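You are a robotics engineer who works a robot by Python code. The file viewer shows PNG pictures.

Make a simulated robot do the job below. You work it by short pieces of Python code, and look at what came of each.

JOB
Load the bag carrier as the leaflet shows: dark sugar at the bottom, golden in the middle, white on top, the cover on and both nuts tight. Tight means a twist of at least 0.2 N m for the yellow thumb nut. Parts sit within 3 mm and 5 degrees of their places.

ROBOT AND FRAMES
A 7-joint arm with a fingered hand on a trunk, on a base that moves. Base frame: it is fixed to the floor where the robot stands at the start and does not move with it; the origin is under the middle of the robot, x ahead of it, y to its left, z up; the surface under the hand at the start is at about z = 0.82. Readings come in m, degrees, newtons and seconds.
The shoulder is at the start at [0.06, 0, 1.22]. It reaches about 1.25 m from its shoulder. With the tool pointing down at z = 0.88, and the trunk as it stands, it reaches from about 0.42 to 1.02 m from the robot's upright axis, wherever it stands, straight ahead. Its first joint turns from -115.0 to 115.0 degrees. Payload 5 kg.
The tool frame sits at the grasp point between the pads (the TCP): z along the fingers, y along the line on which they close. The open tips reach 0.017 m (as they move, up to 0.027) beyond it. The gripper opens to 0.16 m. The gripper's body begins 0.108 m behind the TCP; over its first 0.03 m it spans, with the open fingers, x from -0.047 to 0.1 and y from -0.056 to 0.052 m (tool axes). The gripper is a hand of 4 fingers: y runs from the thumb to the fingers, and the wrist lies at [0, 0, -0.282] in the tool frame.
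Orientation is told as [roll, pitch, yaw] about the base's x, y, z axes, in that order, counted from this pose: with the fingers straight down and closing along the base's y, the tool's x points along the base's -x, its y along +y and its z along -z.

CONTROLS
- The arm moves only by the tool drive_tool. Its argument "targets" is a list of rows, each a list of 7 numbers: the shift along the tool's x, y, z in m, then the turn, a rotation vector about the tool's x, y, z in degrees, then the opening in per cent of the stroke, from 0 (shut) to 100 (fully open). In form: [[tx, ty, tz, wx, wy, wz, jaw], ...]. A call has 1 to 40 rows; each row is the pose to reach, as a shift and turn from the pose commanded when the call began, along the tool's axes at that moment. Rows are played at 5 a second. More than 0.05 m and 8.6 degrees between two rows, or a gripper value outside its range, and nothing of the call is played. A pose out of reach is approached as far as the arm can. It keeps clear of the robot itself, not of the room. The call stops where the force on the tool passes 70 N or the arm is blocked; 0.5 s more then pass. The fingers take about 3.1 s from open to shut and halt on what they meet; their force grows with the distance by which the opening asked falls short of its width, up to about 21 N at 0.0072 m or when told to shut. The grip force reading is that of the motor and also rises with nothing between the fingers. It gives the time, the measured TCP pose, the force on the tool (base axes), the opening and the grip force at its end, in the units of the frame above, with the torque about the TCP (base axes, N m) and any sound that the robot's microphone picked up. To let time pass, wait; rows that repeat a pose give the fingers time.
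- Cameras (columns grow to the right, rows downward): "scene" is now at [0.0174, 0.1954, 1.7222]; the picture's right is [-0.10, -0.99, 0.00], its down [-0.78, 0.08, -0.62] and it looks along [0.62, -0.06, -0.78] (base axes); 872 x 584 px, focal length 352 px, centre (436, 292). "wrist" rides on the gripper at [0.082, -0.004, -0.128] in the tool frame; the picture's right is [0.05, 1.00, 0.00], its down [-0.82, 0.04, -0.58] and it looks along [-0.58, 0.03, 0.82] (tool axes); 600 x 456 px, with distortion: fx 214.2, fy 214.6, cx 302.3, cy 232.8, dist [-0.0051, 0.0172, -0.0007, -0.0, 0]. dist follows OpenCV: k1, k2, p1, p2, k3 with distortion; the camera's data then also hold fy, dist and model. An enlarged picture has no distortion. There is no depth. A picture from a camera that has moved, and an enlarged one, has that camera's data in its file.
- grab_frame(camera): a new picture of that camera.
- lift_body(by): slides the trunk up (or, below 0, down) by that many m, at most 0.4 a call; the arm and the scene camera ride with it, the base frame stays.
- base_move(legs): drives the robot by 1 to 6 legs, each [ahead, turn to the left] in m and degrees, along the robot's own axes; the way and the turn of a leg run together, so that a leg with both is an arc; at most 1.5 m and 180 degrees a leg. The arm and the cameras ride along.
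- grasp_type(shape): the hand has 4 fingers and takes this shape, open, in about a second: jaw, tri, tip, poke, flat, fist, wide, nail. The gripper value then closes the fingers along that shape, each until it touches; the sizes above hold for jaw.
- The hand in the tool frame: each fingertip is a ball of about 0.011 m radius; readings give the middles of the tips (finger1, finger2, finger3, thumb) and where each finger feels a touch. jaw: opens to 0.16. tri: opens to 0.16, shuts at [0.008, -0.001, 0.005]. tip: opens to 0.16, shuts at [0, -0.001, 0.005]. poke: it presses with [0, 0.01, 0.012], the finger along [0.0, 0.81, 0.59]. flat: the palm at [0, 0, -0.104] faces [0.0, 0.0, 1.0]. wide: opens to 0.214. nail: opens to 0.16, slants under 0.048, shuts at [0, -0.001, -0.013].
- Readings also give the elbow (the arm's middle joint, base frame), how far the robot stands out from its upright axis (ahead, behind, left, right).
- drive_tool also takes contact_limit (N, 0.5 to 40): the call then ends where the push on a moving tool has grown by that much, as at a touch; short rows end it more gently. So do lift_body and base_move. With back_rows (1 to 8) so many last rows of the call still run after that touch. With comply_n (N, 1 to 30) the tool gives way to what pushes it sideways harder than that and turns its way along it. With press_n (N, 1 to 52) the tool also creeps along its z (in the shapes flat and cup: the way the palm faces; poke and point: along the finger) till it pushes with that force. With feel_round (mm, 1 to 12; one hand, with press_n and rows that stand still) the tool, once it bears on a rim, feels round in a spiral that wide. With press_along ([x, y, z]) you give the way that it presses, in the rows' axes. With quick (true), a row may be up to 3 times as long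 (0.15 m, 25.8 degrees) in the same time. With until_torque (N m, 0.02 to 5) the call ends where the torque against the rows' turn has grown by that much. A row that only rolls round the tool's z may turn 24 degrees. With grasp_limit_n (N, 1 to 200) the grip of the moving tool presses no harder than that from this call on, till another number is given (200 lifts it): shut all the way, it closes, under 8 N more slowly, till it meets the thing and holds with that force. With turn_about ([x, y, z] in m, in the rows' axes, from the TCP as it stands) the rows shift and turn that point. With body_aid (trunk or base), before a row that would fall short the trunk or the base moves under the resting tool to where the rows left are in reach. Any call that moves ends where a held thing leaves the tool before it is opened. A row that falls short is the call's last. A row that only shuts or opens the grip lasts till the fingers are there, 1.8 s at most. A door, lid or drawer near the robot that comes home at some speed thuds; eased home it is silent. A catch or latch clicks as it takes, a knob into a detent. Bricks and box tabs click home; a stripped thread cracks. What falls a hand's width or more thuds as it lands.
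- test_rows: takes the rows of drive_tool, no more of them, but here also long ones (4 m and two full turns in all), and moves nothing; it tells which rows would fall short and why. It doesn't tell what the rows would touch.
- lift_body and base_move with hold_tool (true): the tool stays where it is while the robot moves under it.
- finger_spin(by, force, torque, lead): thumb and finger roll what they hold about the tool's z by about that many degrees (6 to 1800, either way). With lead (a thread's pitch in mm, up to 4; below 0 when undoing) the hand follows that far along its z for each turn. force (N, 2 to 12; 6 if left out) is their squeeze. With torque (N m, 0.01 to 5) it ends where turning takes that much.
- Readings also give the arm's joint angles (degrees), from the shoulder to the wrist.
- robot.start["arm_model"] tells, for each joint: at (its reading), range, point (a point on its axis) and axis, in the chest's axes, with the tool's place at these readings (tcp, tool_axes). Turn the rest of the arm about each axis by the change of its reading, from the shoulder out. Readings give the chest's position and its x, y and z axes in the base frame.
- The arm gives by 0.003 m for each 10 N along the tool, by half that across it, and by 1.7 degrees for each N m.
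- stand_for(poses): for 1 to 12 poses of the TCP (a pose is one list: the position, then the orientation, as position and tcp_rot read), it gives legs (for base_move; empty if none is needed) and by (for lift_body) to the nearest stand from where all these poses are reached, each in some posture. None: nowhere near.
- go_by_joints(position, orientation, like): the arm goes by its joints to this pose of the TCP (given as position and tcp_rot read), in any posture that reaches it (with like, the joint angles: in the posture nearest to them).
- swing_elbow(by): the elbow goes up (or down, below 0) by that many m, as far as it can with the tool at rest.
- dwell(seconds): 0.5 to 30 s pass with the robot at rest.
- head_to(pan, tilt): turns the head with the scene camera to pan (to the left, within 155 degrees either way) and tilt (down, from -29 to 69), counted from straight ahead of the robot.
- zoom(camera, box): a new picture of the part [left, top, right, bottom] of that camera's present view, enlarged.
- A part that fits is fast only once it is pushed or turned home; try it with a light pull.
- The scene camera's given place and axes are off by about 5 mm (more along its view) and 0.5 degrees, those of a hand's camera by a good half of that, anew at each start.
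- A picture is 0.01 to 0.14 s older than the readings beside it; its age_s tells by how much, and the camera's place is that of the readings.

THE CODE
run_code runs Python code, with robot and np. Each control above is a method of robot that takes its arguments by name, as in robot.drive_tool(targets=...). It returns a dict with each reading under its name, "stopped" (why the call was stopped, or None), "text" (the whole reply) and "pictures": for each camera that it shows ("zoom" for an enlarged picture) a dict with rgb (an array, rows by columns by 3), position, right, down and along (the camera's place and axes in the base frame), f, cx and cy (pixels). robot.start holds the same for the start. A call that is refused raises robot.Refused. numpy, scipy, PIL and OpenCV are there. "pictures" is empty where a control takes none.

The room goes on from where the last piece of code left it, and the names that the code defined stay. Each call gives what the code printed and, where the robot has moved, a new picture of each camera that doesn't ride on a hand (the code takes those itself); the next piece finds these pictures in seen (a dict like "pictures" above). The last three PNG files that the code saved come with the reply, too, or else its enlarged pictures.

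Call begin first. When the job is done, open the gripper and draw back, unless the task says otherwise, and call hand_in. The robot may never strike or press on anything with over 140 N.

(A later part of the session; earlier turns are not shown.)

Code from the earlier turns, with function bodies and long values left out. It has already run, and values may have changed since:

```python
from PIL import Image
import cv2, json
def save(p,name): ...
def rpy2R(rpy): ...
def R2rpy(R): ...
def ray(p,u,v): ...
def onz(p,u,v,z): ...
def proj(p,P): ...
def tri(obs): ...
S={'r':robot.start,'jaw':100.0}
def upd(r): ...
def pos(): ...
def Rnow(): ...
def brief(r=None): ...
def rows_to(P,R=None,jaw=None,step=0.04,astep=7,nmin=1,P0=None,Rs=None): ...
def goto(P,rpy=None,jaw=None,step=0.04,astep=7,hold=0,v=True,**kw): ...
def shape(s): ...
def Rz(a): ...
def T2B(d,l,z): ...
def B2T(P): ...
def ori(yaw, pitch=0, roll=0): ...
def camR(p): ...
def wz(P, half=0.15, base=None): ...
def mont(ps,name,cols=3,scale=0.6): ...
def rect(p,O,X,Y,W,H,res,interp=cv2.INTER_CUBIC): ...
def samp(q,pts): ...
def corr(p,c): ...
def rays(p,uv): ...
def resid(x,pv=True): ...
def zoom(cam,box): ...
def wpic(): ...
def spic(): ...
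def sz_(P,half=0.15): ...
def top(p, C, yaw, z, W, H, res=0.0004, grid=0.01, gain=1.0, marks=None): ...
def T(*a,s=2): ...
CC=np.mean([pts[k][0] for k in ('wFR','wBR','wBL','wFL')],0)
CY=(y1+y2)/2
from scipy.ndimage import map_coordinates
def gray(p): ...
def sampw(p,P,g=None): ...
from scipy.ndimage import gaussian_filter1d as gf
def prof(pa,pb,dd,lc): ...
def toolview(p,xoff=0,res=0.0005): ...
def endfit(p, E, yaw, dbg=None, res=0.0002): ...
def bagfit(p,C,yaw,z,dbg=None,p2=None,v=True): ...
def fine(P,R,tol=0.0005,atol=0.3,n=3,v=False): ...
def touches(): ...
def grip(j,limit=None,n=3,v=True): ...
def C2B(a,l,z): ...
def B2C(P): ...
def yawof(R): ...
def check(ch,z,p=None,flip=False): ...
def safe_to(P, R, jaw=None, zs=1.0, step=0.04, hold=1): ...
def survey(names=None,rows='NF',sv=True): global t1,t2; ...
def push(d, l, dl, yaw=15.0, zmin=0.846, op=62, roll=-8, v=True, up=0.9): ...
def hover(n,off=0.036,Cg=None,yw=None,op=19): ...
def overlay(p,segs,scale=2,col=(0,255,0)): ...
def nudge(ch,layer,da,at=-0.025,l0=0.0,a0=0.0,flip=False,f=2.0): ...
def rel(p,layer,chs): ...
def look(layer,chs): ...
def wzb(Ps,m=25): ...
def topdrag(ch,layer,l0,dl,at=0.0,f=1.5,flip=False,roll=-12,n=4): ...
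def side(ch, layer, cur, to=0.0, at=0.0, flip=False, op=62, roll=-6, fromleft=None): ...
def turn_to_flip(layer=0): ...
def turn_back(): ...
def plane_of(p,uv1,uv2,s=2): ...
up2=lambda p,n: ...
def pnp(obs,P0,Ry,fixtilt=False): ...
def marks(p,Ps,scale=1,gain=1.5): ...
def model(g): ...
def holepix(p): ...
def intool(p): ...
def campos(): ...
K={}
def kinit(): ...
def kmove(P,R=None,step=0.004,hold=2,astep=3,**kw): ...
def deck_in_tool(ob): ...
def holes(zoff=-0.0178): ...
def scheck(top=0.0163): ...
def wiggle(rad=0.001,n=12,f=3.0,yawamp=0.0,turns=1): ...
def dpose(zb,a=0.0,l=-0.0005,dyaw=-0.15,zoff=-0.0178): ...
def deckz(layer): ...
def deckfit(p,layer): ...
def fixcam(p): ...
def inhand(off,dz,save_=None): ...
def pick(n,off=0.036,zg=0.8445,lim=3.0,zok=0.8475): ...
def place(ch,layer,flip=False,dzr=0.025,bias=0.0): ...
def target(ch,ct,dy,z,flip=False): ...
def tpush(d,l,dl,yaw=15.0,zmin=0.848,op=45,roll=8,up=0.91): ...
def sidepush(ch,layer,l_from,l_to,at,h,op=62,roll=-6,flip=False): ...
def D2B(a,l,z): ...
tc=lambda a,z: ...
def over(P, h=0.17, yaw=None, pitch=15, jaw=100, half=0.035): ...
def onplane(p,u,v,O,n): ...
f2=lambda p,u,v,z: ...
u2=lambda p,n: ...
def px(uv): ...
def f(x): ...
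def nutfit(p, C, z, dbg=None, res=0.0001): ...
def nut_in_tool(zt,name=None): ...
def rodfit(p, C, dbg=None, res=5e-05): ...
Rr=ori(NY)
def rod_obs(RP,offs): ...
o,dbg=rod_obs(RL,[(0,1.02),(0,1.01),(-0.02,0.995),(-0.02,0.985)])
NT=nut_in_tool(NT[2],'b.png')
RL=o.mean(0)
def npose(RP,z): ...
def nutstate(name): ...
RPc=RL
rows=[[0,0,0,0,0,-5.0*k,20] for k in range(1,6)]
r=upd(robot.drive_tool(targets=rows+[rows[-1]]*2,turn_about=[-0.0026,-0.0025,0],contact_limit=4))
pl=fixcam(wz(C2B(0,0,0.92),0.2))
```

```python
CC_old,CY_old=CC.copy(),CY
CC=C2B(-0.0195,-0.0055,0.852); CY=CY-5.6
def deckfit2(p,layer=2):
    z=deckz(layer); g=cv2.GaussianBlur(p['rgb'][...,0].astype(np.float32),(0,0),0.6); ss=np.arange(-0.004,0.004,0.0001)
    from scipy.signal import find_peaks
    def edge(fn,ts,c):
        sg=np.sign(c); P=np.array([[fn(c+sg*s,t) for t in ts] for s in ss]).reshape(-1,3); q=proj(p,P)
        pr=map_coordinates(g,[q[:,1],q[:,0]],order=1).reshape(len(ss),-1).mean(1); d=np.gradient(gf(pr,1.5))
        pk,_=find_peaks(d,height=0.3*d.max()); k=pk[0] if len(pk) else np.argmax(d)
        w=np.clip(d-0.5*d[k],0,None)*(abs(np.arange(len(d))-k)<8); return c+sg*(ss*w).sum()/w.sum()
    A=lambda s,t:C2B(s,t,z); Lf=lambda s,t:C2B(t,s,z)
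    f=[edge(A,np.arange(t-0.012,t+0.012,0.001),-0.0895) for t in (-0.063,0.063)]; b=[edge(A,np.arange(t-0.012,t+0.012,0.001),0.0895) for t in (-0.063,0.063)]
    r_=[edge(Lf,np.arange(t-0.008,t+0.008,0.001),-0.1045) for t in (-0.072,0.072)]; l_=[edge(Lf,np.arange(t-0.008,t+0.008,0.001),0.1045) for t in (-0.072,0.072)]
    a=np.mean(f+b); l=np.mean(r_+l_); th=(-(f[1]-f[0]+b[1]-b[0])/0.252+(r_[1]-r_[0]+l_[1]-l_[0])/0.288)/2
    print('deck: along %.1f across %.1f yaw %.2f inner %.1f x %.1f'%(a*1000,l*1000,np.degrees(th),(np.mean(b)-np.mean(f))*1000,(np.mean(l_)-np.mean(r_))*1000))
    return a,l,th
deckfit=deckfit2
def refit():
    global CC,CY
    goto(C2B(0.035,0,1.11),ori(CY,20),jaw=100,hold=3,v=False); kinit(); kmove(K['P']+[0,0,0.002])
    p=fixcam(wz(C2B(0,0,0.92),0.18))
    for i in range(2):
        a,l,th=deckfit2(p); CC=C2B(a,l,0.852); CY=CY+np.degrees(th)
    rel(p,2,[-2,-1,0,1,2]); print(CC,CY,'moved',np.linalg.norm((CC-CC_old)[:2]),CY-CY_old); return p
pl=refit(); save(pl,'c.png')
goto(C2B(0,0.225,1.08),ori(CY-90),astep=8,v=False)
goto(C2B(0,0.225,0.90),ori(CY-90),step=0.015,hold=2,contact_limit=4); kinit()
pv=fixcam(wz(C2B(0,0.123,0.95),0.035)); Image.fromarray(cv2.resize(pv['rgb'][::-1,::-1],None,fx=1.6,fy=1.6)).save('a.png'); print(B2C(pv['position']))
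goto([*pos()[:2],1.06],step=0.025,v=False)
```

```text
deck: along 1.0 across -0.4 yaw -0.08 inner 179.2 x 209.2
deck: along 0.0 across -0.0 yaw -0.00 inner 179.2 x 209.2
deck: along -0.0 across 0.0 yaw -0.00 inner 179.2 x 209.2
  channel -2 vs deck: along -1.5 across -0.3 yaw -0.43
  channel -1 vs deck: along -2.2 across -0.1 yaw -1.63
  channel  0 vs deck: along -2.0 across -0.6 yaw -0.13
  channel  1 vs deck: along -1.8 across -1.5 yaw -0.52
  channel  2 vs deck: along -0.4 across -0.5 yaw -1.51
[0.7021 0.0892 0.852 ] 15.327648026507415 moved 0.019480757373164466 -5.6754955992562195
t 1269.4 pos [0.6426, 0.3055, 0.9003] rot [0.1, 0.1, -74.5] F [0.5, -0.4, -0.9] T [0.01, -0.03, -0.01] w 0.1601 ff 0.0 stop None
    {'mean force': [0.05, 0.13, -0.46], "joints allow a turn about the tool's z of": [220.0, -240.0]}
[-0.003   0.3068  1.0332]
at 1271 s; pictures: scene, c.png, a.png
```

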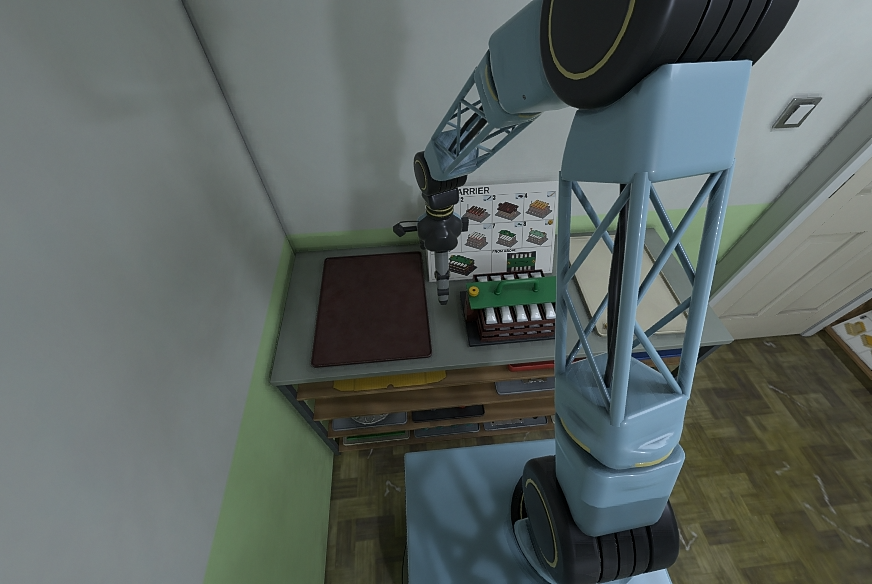

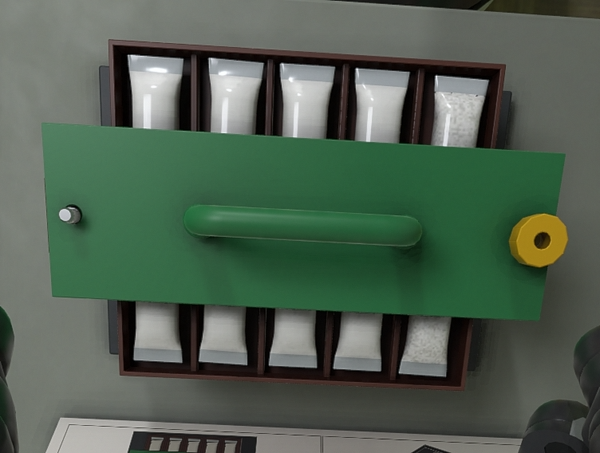

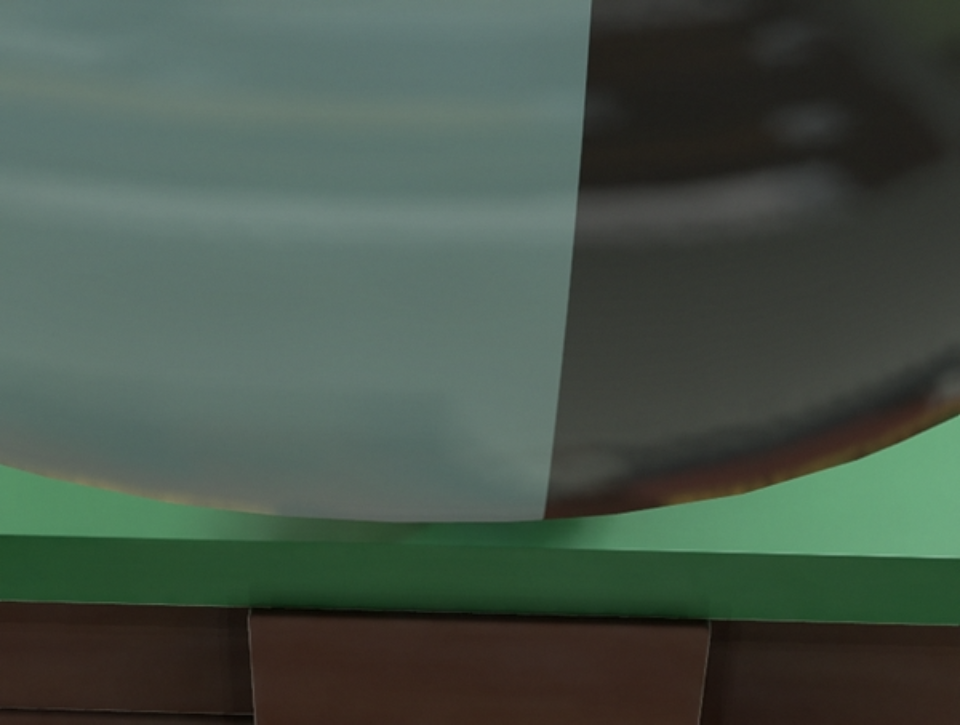

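```python
goto(T2B(0.72,-0.45,1.12),ori(CY-60),v=False)
r=upd(robot.lift_body(by=-0.35,hold_tool=True)); brief(r); print(r['elbow'],r['joint angles'])
r=upd(robot.head_to(pan=-10,tilt=42))
sf=sz_(C2B(-0.085,0,0.885),0.135); save(sf,'a.png'); print(B2C(sf['position']))
```

```text
t 1277.1 pos [0.8073, -0.257, 1.1186] rot [0.0, 0.3, -45.0] F [1.3, 0.2, -0.6] T [0.03, -0.01, -0.01] w 0.1601 ff 0.1 stop None
    {'out of reach, approached as far as the arm can': 'row 1'}
[0.3877, -0.1082, 1.5213] [46.4, 30.4, 12.3, 81.0, -6.6, 69.5, -63.9]
[-0.5849  0.2841  1.6329]
at 1278 s; pictures: scene, a.png
```

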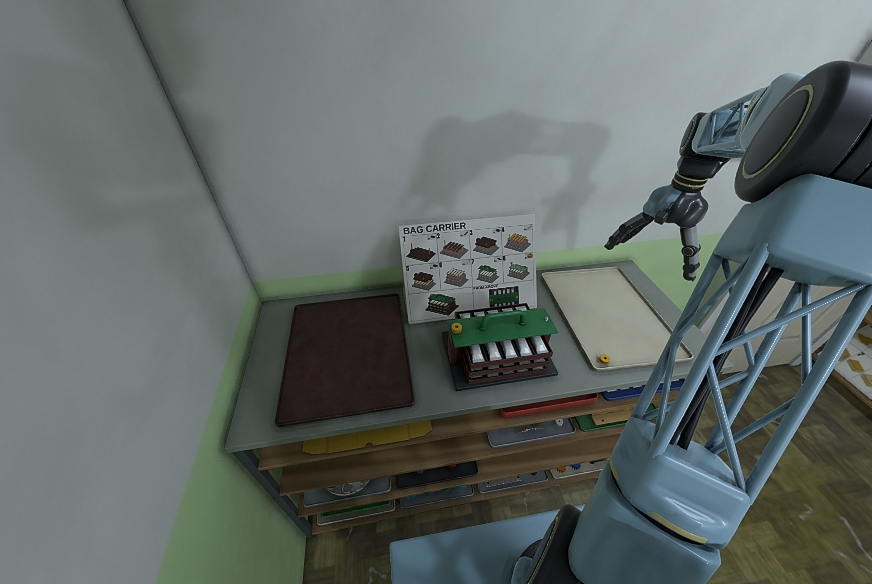

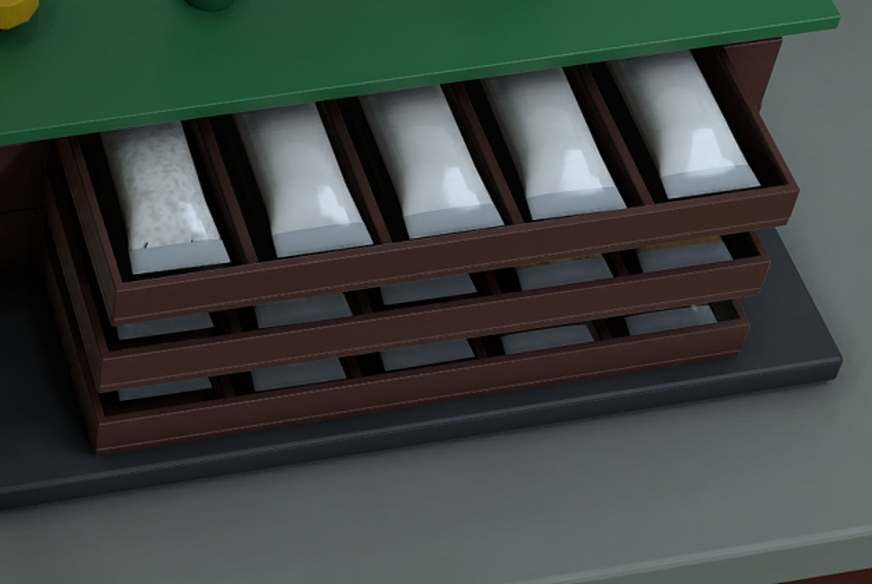

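```python
print(S['r']['trunk travel left (down, up)'])
r=goto(T2B(0.62,-0.42,1.42),ori(CY-60),step=0.03,hold=2); 
if pos()[2]>1.40:
    r=upd(robot.lift_body(by=-0.30)); brief(r); print(r['elbow'],r['trunk travel left (down, up)'])
r=upd(robot.head_to(pan=-15,tilt=38))
sf=sz_(C2B(-0.085,0,0.885),0.135); Image.fromarray(np.clip(sf['rgb']*1.6,0,255).astype(np.uint8)).save('a.png'); print(B2C(sf['position']))
```

```text
[-0.468, 0.522]
t 1281.3 pos [0.7032, -0.2521, 1.4206] rot [0.0, -0.1, -44.5] F [0.1, 0.0, 0.0] T [-0.02, -0.01, -0.03] w 0.1601 ff 0.0 stop None
    {'mean force': [-0.43, 0.19, 0.48], "joints allow a turn about the tool's z of": [250.0, -110.0]}
t 1282.4 pos [0.7035, -0.2529, 1.3936] rot [0.1, -0.3, -44.4] F [0.5, 0.5, -0.3] T [0.03, 0.02, 0.0] w 0.1601 ff 0.1 stop None
    {'out of reach, approached as far as the arm can': "row 1 (row 1: the arm would meet the robot's body; short by 0.274 m and 0.0 degrees)"}
[0.2963, -0.0656, 1.552] [-0.442, 0.548]
[-0.5842  0.2755  1.6126]
at 1283 s; pictures: scene, a.png
```

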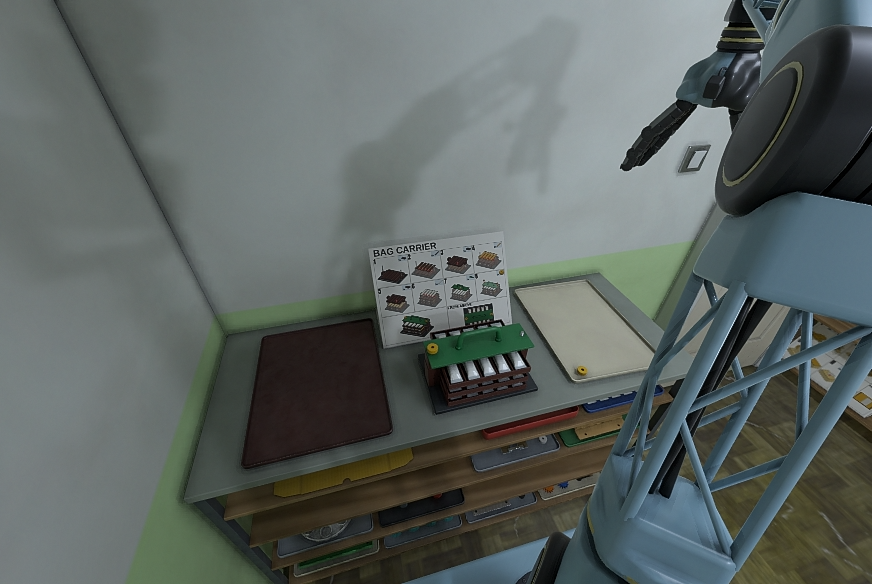

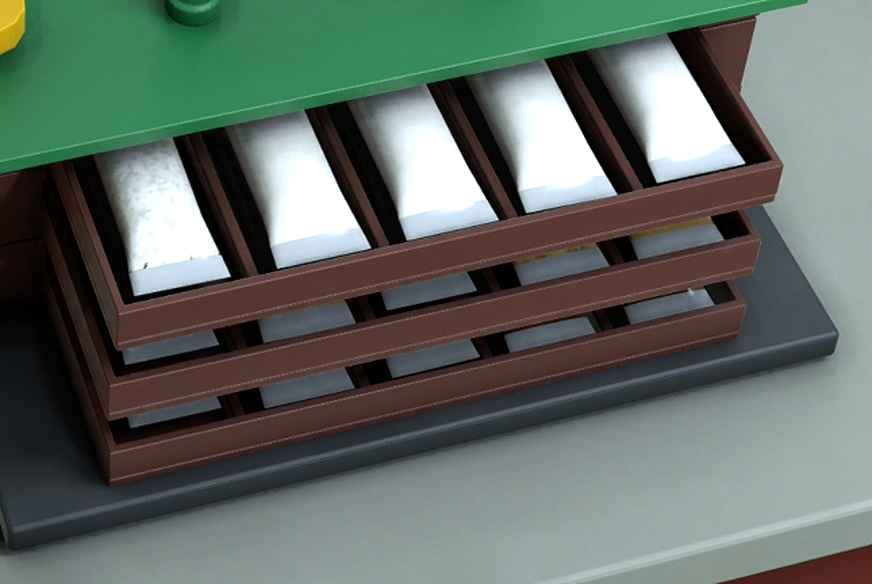

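```python
r=upd(robot.lift_body(by=0.133)); print(r['trunk travel left (down, up)']); upd(robot.head_to(pan=-5.7,tilt=51.6))
goto(T2B(0.62,-0.30,1.15),ori(CY-30),step=0.035,v=False)
Rv=ori(CY,-10)
P1=C2B(-0.185,0,1.05); goto(P1,Rv,step=0.03,hold=2); print(S['r']['joint angles'],B2T(pos()))
P2=C2B(-0.185,0,0.885); print(robot.test_rows(targets=rows_to(P2,Rv))['text'])
r=goto(P2,Rv,step=0.015,hold=3,contact_limit=5); print(S['r']['joint angles']); kinit()
fv=[fixcam(wz(C2B(-0.085,l,0.882),0.075)) for l in (0.055,-0.055)]
print(B2C(fv[0]['position']))
for p,n in zip(fv,'ab'): Image.fromarray(cv2.resize(np.clip(p['rgb'][::-1,::-1]*1.3,0,255).astype(np.uint8),None,fx=2,fy=2,interpolation=cv2.INTER_CUBIC)).save(n+'.png')
```

```text
[-0.575, 0.415]
t 1293.3 pos [0.5237, 0.0414, 1.053] rot [0.2, -9.7, 15.0] F [-0.2, 0.5, 0.2] T [-0.02, -0.01, 0.02] w 0.1601 ff 0.0 stop None
    {'mean force': [0.0, 0.27, -0.32], "joints allow a turn about the tool's z of": [0.0, 0.0]}
[43.3, 5.2, 28.5, 146.7, 0.5, 19.4, -105.9] [ 0.5175 -0.0901  1.053 ]
would fall short: row 1, 2, 3, 4, 5 (row 1: joint 4 at its end (1 is at the shoulder); short by 0.034 m and 0.0 degrees; the last pose is in reach with the trunk moved by 0.1 m; with body_aid the robot looks for a place from which the rows are in reach)
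fingertips at the last pose, as now bent (base frame): [[0.472, 0.12, 0.871], [0.501, 0.129, 0.877], [0.531, 0.133, 0.878], [0.549, -0.048, 0.879]]
t 1294.0 pos [0.5236, 0.0415, 1.053] rot [0.2, -9.7, 15.0] F [-0.2, -0.2, -0.1] T [0.0, -0.01, 0.02] w 0.1601 ff 0.1 stop None
    {'out of reach, approached as far as the arm can': 'row 1 (row 1: joint 4 at its end (1 is at the shoulder); short by 0.015 m and 0.0 degrees)', "joints allow a turn about the tool's z of": [290.0, -140.0]}
[43.3, 5.2, 28.5, 146.7, 0.5, 19.4, -105.9]
[-0.2885 -0.0006  1.1701]
at 1294 s; pictures: scene, a.png, b.png
```

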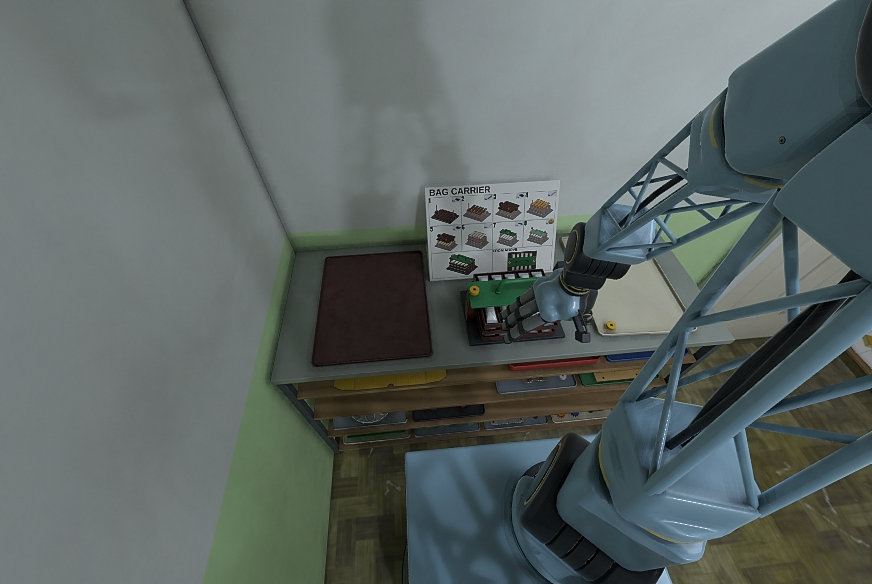

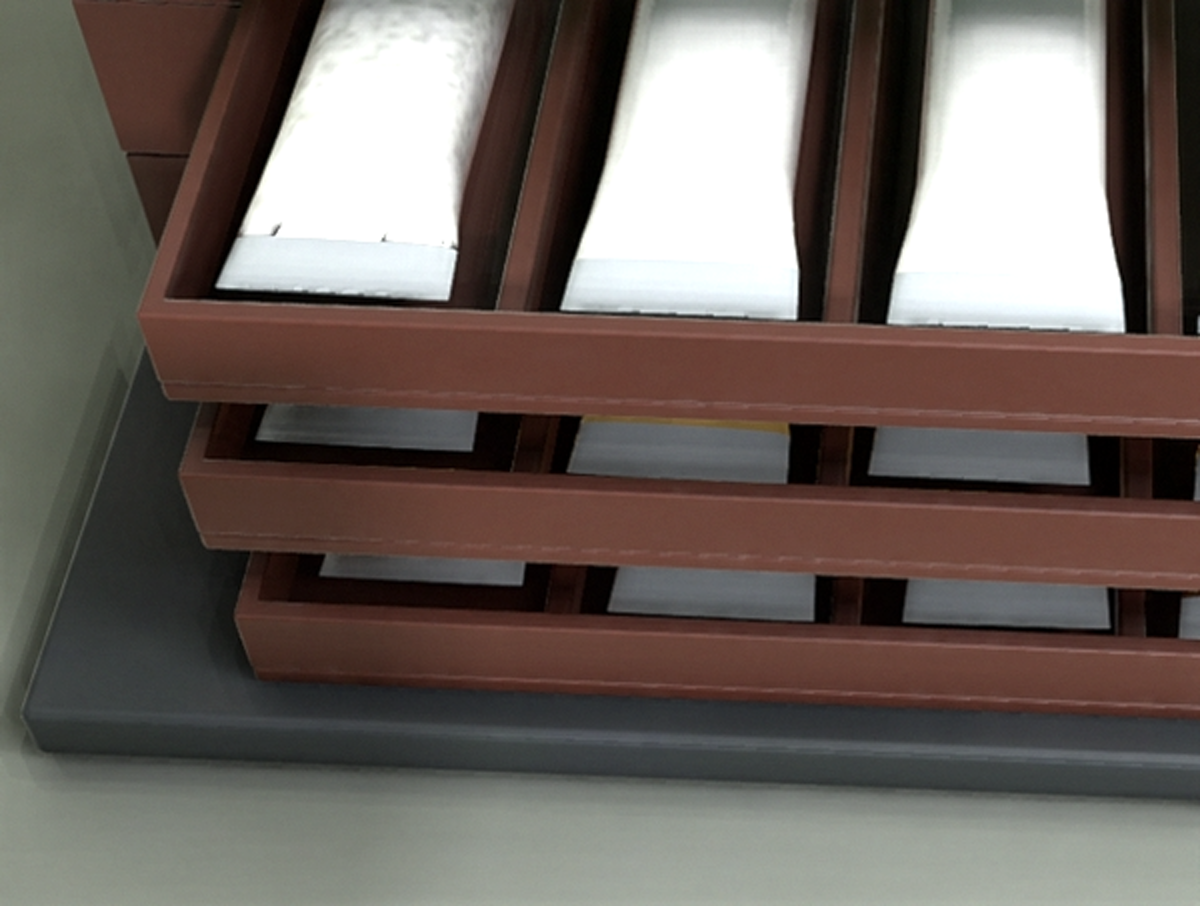

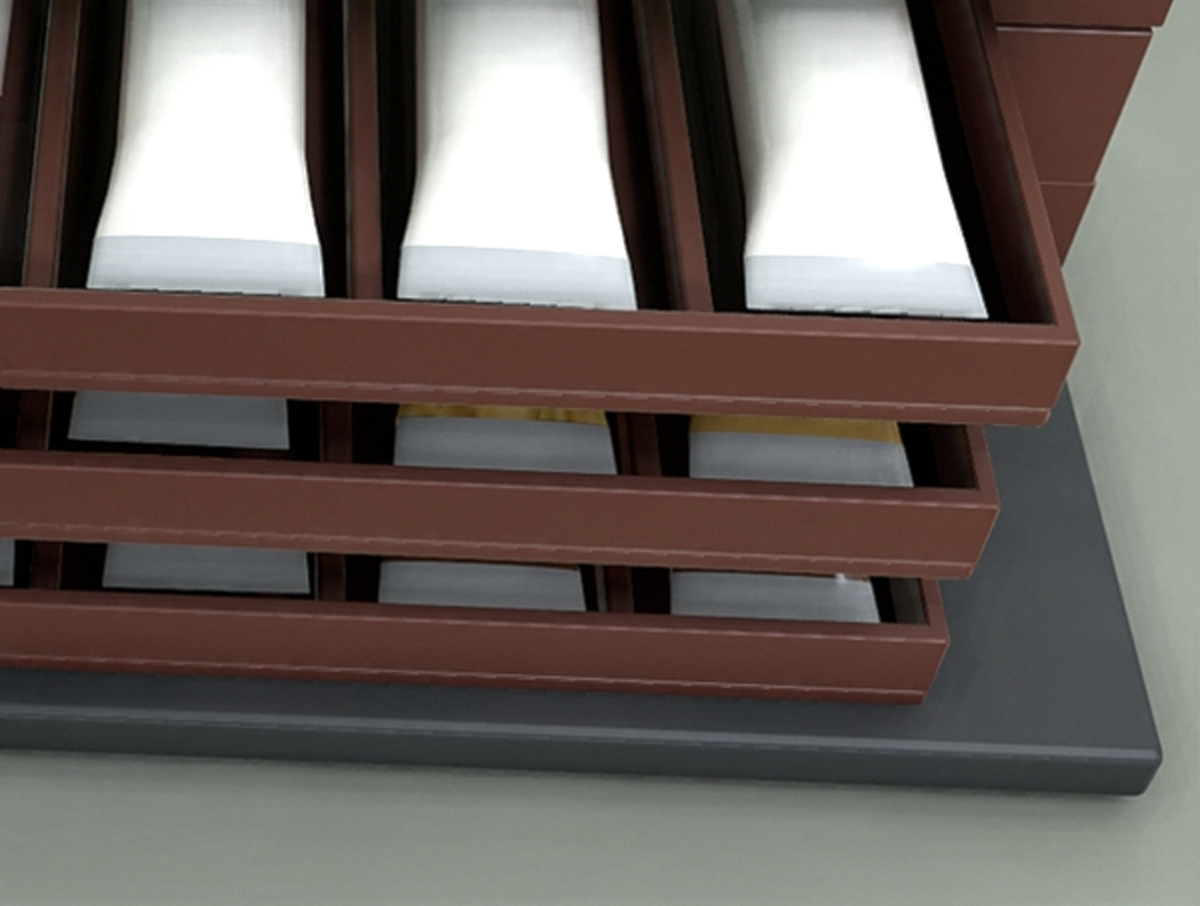

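```python
goto(C2B(-0.08,0.06,1.08),ori(CY-20),v=False); shape('tip')
NL=C2B(0,0.1235,0.96)
def nut_locate(NP,yaws,z=0.992):
    obs=[]
    for yw in yaws:
        R=ori(yw); goto([NP[0],NP[1],max(z,pos()[2]-0.0) if pos()[2]>1.03 else z],R,jaw=23,astep=8,hold=2,v=False)
        while S['r']['grip_width']>0.04: goto(pos(),hold=2,v=False)
        kinit(); kmove([NP[0],NP[1],z+0.004],R,step=0.015); kmove([NP[0],NP[1],z],R)
        p=fixcam(wz(NP,0.04)); c,dia,q=nutfit(p,NP,NP[2]); obs.append((p,*proj(p,c)[0])); print(yw,B2C(c)*1000,'bore %.2f q %.2f'%(dia*1000,q))
    X,e=tri(obs); print('nut top',B2C(X)*1000,e); return X
NL=nut_locate(NL,[CY-20,CY-135]); print(S['r']['fingertips'],S['r']['joint angles'])
```

```text
-4.672351973492585 [  0.266  124.4317 960.    ] bore 8.54 q 0.90
-119.67235197349258 [ -2.2051 123.3513 960.    ] bore 8.59 q 0.95
nut top [ -1.1294 124.7046 963.125 ] [0.0002, 0.0002]
[[0.03, 0.1237, -0.014], [0.0, 0.0299, 0.0062], [-0.0302, 0.1248, -0.0149], [-0.0003, -0.0309, 0.0034]] [-9.6, 28.4, -7.5, 119.0, 6.6, 32.9, 41.6]
at 1307 s; pictures: scene, 1527_zoom.png, 1535_zoom.png
```

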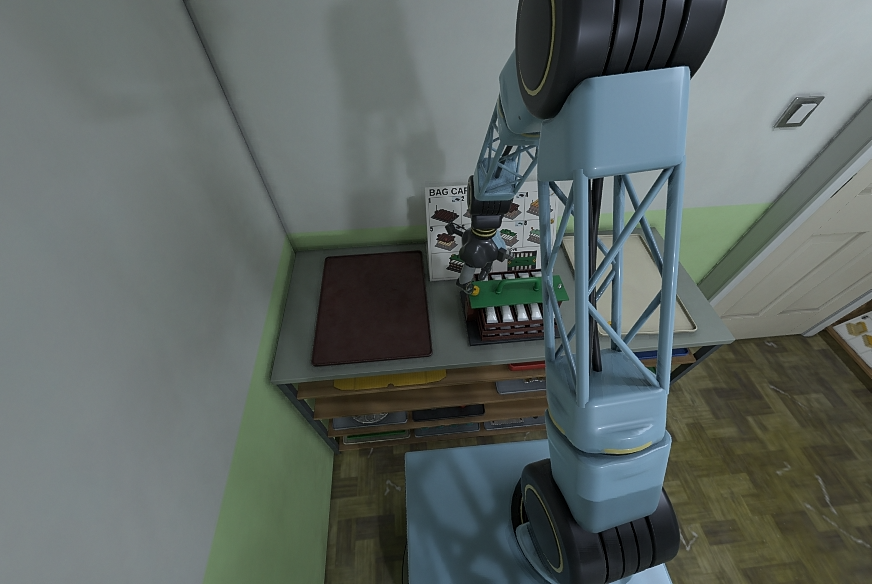

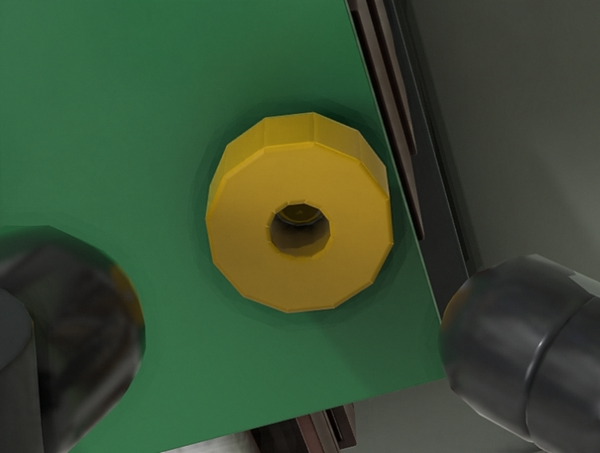

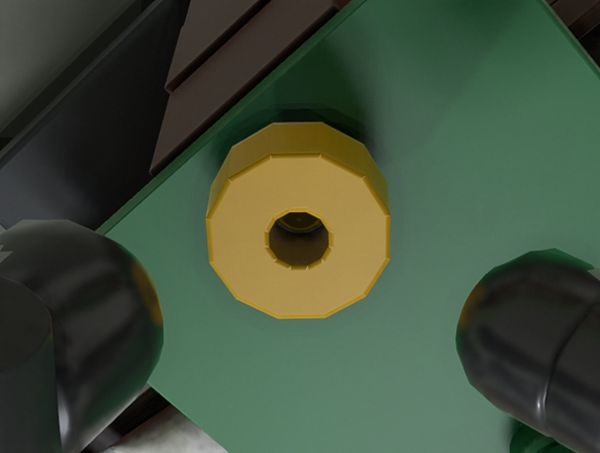

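```python
import inspect
print(NL, pos(), yawof(Rnow()))
```

```text
[0.668  0.2092 0.9631] [0.6698 0.2081 0.9926] -119.6
at 1307 s; pictures: none, as the robot has not moved
```

```python
p1=wpic(); p2=sz_(C2B(0,0,0.93),0.2)
mont([p1['rgb'],p2['rgb']],'a.png',cols=2,scale=1)
```

```text
at 1307 s; pictures: a.png
```

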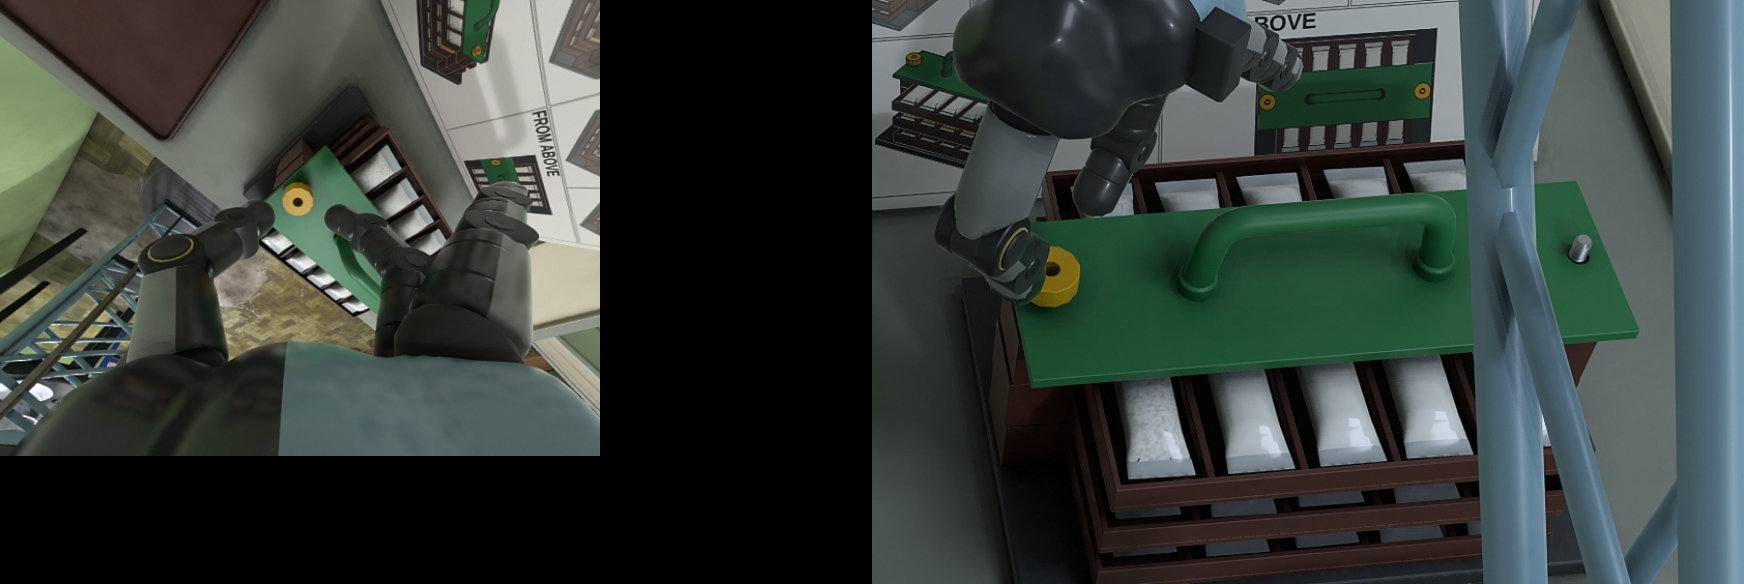

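```python
R=ori(CY-135); kinit(); kmove([NL[0],NL[1],0.985],R)
p=fixcam(wz(NL,0.04)); dbg=[]; c,dia,q=nutfit(p,NL,0.962,dbg); print(B2C(c)*1000,dia,q)
r=kmove([NL[0],NL[1],0.970],R,step=0.004,contact_limit=3); brief(r)
r=kmove([NL[0],NL[1],0.962],R,step=0.002,contact_limit=2); brief(r)
c=nut_in_tool(0.0,'a.png')
print(K['P'],B2C(K['P']))
```

```text
[ -1.022  123.5576 962.    ] 0.008515176900879596 0.9371246695518494
t 1309.1 pos [0.6693, 0.2088, 0.9707] rot [0.1, -0.1, -120.1] F [0.2, -0.4, -0.6] T [-0.01, 0.0, 0.0] w 0.0367 ff 0.0 stop None
    {'mean force': [0.25, 0.15, -0.36], "joints allow a turn about the tool's z of": [180.0, -280.0]}
t 1310.7 pos [0.6688, 0.2098, 0.9629] rot [0.0, 0.0, -119.6] F [0.3, -0.1, -0.2] T [-0.01, -0.03, 0.0] w 0.0367 ff 0.0 stop None
    {'mean force': [0.03, -0.2, 0.03], "joints allow a turn about the tool's z of": [180.0, -280.0]}
nut in tool [-2.0813  0.2141  0.    ] bore 8.52 q 0.92
[0.6681 0.2097 0.9622] [-0.0009  0.1252  0.9622]
at 1311 s; pictures: scene, a.png
```

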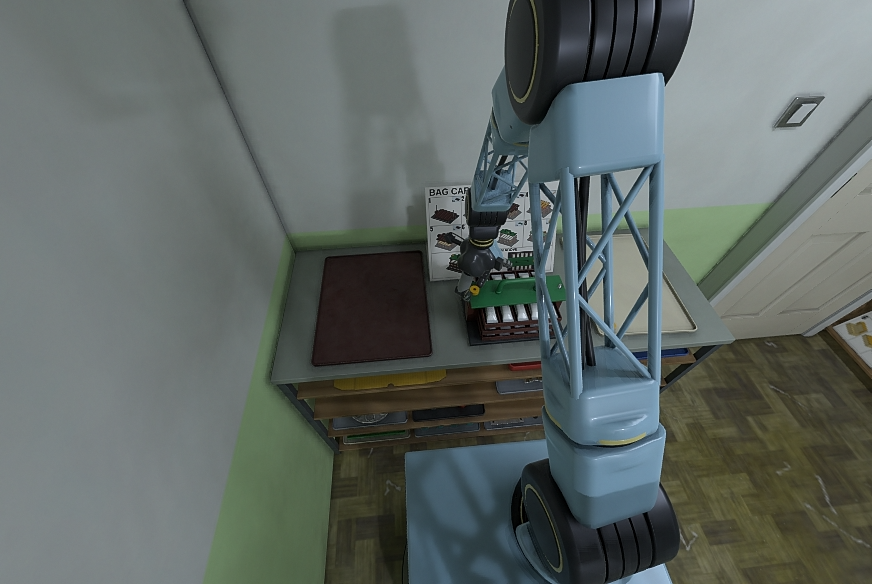

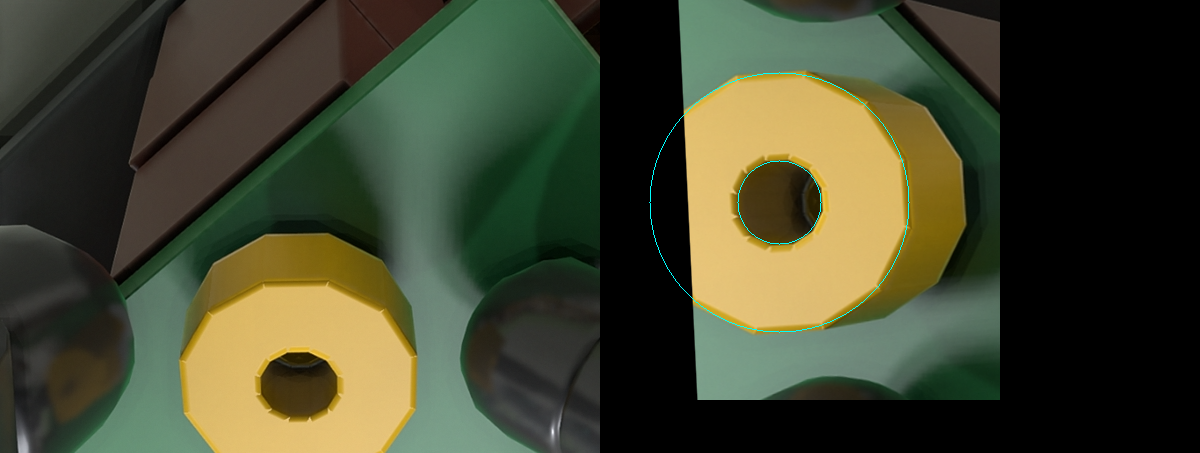

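```python
kmove(K['P']+K['R']@np.array([-0.0014,0.0005,0]))
r=grip(0,6,n=3); 
c=nut_in_tool(0.0); r=upd(robot.dwell(seconds=0.5)); brief(r)
kinit(); z0=K['P'][2]
r=kmove(K['P']+[0,0,0.003],step=0.001,contact_limit=2.5,hold=2); brief(r)
c=nut_in_tool(0.0); 
p=intool(zoom('wrist',[245,165,355,249]))
mont([p['rgb'],sz_(NL,0.05)['rgb'][64:520,136:736]],'a.png',cols=2,scale=1)
```

```text
t 1313.3 pos [0.6693, 0.2096, 0.963] rot [0.0, 0.0, -119.6] F [-0.8, 0.0, -0.3] T [0.0, -0.02, 0.0] w 0.0223 ff 6.1 stop None
    {'mean force': [0.05, 0.44, 0.06], 'touch': [None, [-0.0009, 0.0121, 0.0053], None, [0.0008, -0.0141, 0.0046]], "joints allow a turn about the tool's z of": [180.0, -280.0]}
    tips [[0.0301, 0.1057, -0.0002], [-0.0002, 0.0217, 0.0068], [-0.0305, 0.1037, -0.0004], [-0.0007, -0.0249, 0.0039]]
nut in tool [-1.1883 -0.671   0.    ] bore 8.52 q 0.88
t 1313.8 pos [0.6693, 0.2096, 0.963] rot [0.0, 0.0, -119.6] F [0.0, 1.8, -0.4] T [-0.01, 0.0, 0.03] w 0.0223 ff 5.9 stop None
    {'mean force': [0.27, 1.23, 0.15], 'touch': [None, [-0.0013, 0.0117, 0.0063], None, [0.0012, -0.0143, 0.0033]]}
t 1315.1 pos [0.6688, 0.21, 0.9634] rot [0.0, 0.0, -119.6] F [-0.4, 0.3, -1.0] T [0.03, 0.01, -0.01] w 0.0215 ff 6.2 stop stopped in row 4: the force on the tool changed by as much as was asked; the commanded pose now lies on the row's line, as far along as the tool got
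    {'touch': [None, [-0.0015, 0.0134, 0.0066], None, [0.0004, -0.0129, 0.0035]], "joints allow a turn about the tool's z of": [180.0, -280.0], 'stopped in row 4': "the force on the tool changed by as much as was asked; the commanded pose now lies on the row's line, as far along as the tool got"}
nut in tool [-1.0333 -0.074   0.    ] bore 8.52 q 0.89
at 1315 s; pictures: scene, a.png
```

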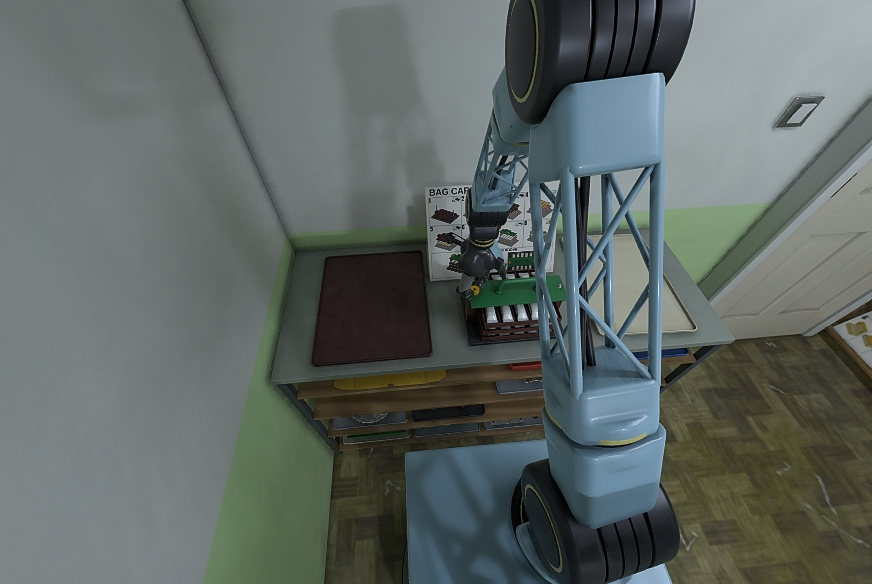

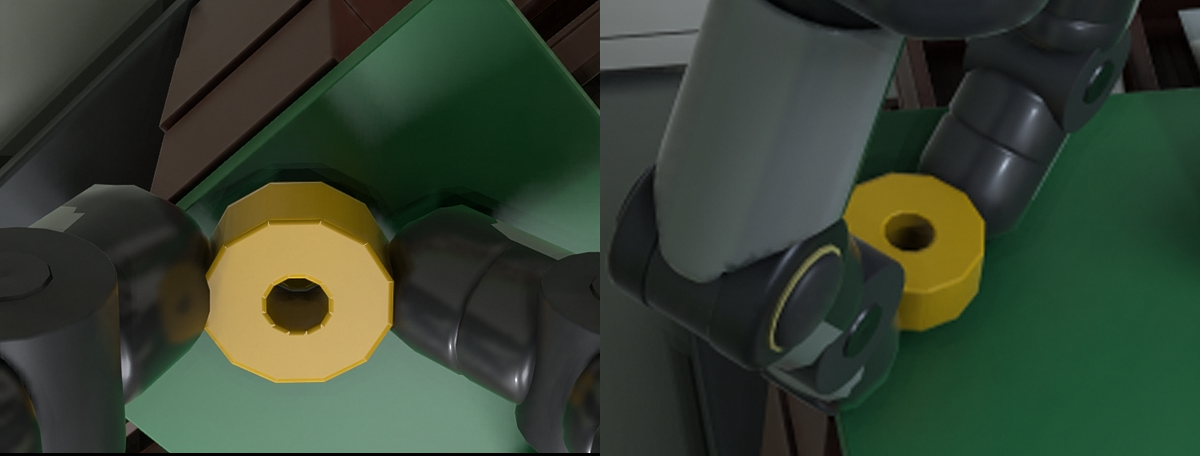

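```python
def twist(deg,ab=(0,0),dz=0.0,stepd=5,hold=2,**kw):
    n=int(np.ceil(abs(deg)/stepd)); rows=[[0,0,float(dz*k/n),0,0,float(deg*k/n),float(S['jaw'])] for k in range(1,n+1)]; rows+=[rows[-1]]*hold
    r=upd(robot.drive_tool(targets=rows,turn_about=[float(ab[0]),float(ab[1]),0.0],**kw))
    print('t',r['time_s'],'yaw-CY %.1f'%(yawof(Rnow())-CY),'P',B2C(pos())*1000,'F',r.get('mean force',r['wrist_force']),'T',r['wrist_torque'],'w',r['grip_width'],'ff',r['finger_force'],r['stopped'] or '',r.get('sound') or r.get('sounds') or '')
    return r
print(S['r']['text'])
for k in range(4):
    r=twist(-28,(-0.0005,-0.0004),dz=-0.0001)
    c=nut_in_tool(0.0)
    if r['stopped'] or np.linalg.norm(r.get('mean force',[0,0,0]))>4: break
p=intool(zoom('wrist',[245,165,355,249]))
mont([p['rgb'],sz_(NL,0.05)['rgb'][64:520,136:736]],'a.png',cols=2,scale=1)
```

```text
time_s: 1315.1
position: [0.6688, 0.21, 0.9634]
tcp_rot: [0.0, 0.0, -119.6]
wrist_force: [-0.4, 0.3, -1.0]
wrist_torque: [0.03, 0.01, -0.01]
grip_width: 0.0215
finger_force: 6.2
shape: tip
fingertips: [[0.03, 0.104, -0.0002], [0.0003, 0.0216, 0.0063], [-0.0299, 0.0992, 0.0042], [0.0002, -0.0229, 0.0038]]
touch: [-, [-0.0015, 0.0134, 0.0066], -, [0.0004, -0.0129, 0.0035]]
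joint angles: [-9.3, 31.3, -6.9, 119.4, 7.2, 29.6, 41.2]
elbow: [0.4095, 0.151, 1.6243]
joints allow a turn about the tool's z of: [180.0, -280.0]
trunk travel left (down, up): [-0.574, 0.416]
robot x, y, heading: [0.0801, 0.0245, 14.4]
stands out: [0.733, 0.31, 0.35, 0.35]
chest position: [0.0781, 0.0217, 1.2192]
chest axes: [[0.968, 0.2509, -0.0002], [-0.2509, 0.968, -0.0001], [0.0001, 0.0002, 1.0]]
head pan, tilt: [-5.6, 51.7]
stopped in row 4: the force on the tool changed by as much as was asked; the commanded pose now lies on the row's line, as far along as the tool got
t 1316.7 yaw-CY -107.0 P [ -1.3309 124.3812 961.8   ] F [2.64, 1.25, 0.06] T [-0.01, -0.08, 0.0] w 0.0215 ff 6.2  
nut in tool [-0.9041  0.8479  0.    ] bore 8.49 q 0.86
t 1318.4 yaw-CY -78.8 P [ -0.9451 124.2754 961.6   ] F [2.2, 0.45, 0.33] T [-0.02, -0.03, -0.05] w 0.0216 ff 5.9  
nut in tool [-1.1891  0.3915  0.    ] bore 8.58 q 0.94
t 1320.1 yaw-CY -51.0 P [ -1.0587 124.6176 961.9   ] F [2.11, 0.12, 0.22] T [0.01, -0.01, -0.03] w 0.0216 ff 5.7  
nut in tool [-1.3738  0.1878  0.    ] bore 8.55 q 0.87
t 1321.8 yaw-CY -22.9 P [ -1.4273 124.4076 961.8   ] F [3.05, 2.49, 0.35] T [0.02, 0.01, 0.0] w 0.0217 ff 6.0  
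nut in tool [-1.5593  0.302   0.    ] bore 8.48 q 0.87
at 1322 s; pictures: scene, a.png
```

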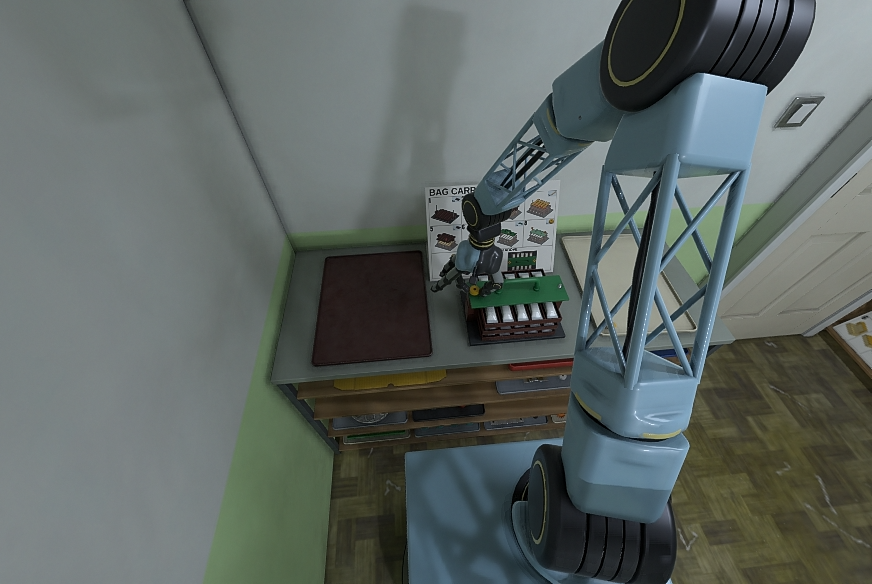

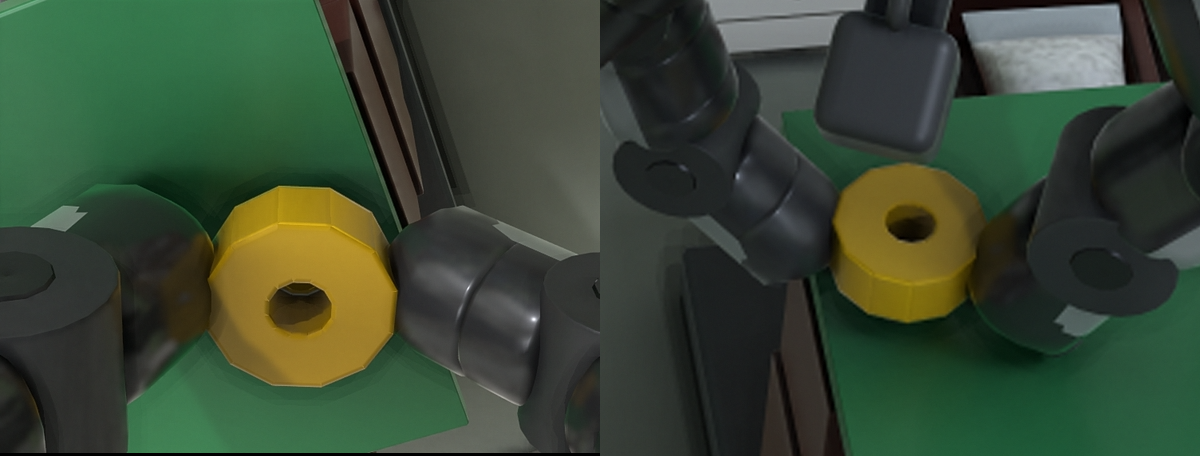

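```python
def relax(n=2,g=0.00017,tol=0.8,v=True):
    for i in range(n):
        r=upd(robot.dwell(seconds=0.6)); F=np.array(r['mean force']); 
        if v: print('  F',F)
        if np.hypot(F[0],F[1])<tol: break
        d=Rnow().T@np.array([F[0],F[1],0])*g; d=np.clip(d,-0.001,0.001)
        upd(robot.drive_tool(targets=[[float(d[0]),float(d[1]),0,0,0,0,float(S['jaw'])]]*2))
    return F
relax(4)
kinit(); print(B2C(K['P'])*1000)
r=kmove(K['P']+[0,0,0.003],step=0.001,contact_limit=2.5,hold=2); brief(r)
c=nut_in_tool(0.0)
```

```text
F [2.71 2.59 0.35]
  F [1.35 0.86 0.62]
  F [1.15 0.95 0.71]
  F [ 0.35  2.25 -0.23]
[ -1.1955 123.9396 962.0626]
t 1327.4 pos [0.6684, 0.209, 0.9622] rot [0.0, -0.2, -7.7] F [-0.3, 0.5, -0.7] T [0.0, 0.01, -0.03] w 0.0218 ff 5.9 stop stopped in row 3: the force on the tool changed by as much as was asked; the commanded pose now lies on the row's line, as far along as the tool got
    {'touch': [None, [-0.0003, 0.0127, 0.0058], None, [-0.0005, -0.0129, 0.0039]], "joints allow a turn about the tool's z of": [290.0, -160.0], 'stopped in row 3': "the force on the tool changed by as much as was asked; the commanded pose now lies on the row's line, as far along as the tool got"}
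nut in tool [-0.8001 -0.0456  0.    ] bore 8.46 q 0.86
at 1327 s; pictures: scene, 1587_zoom.png
```

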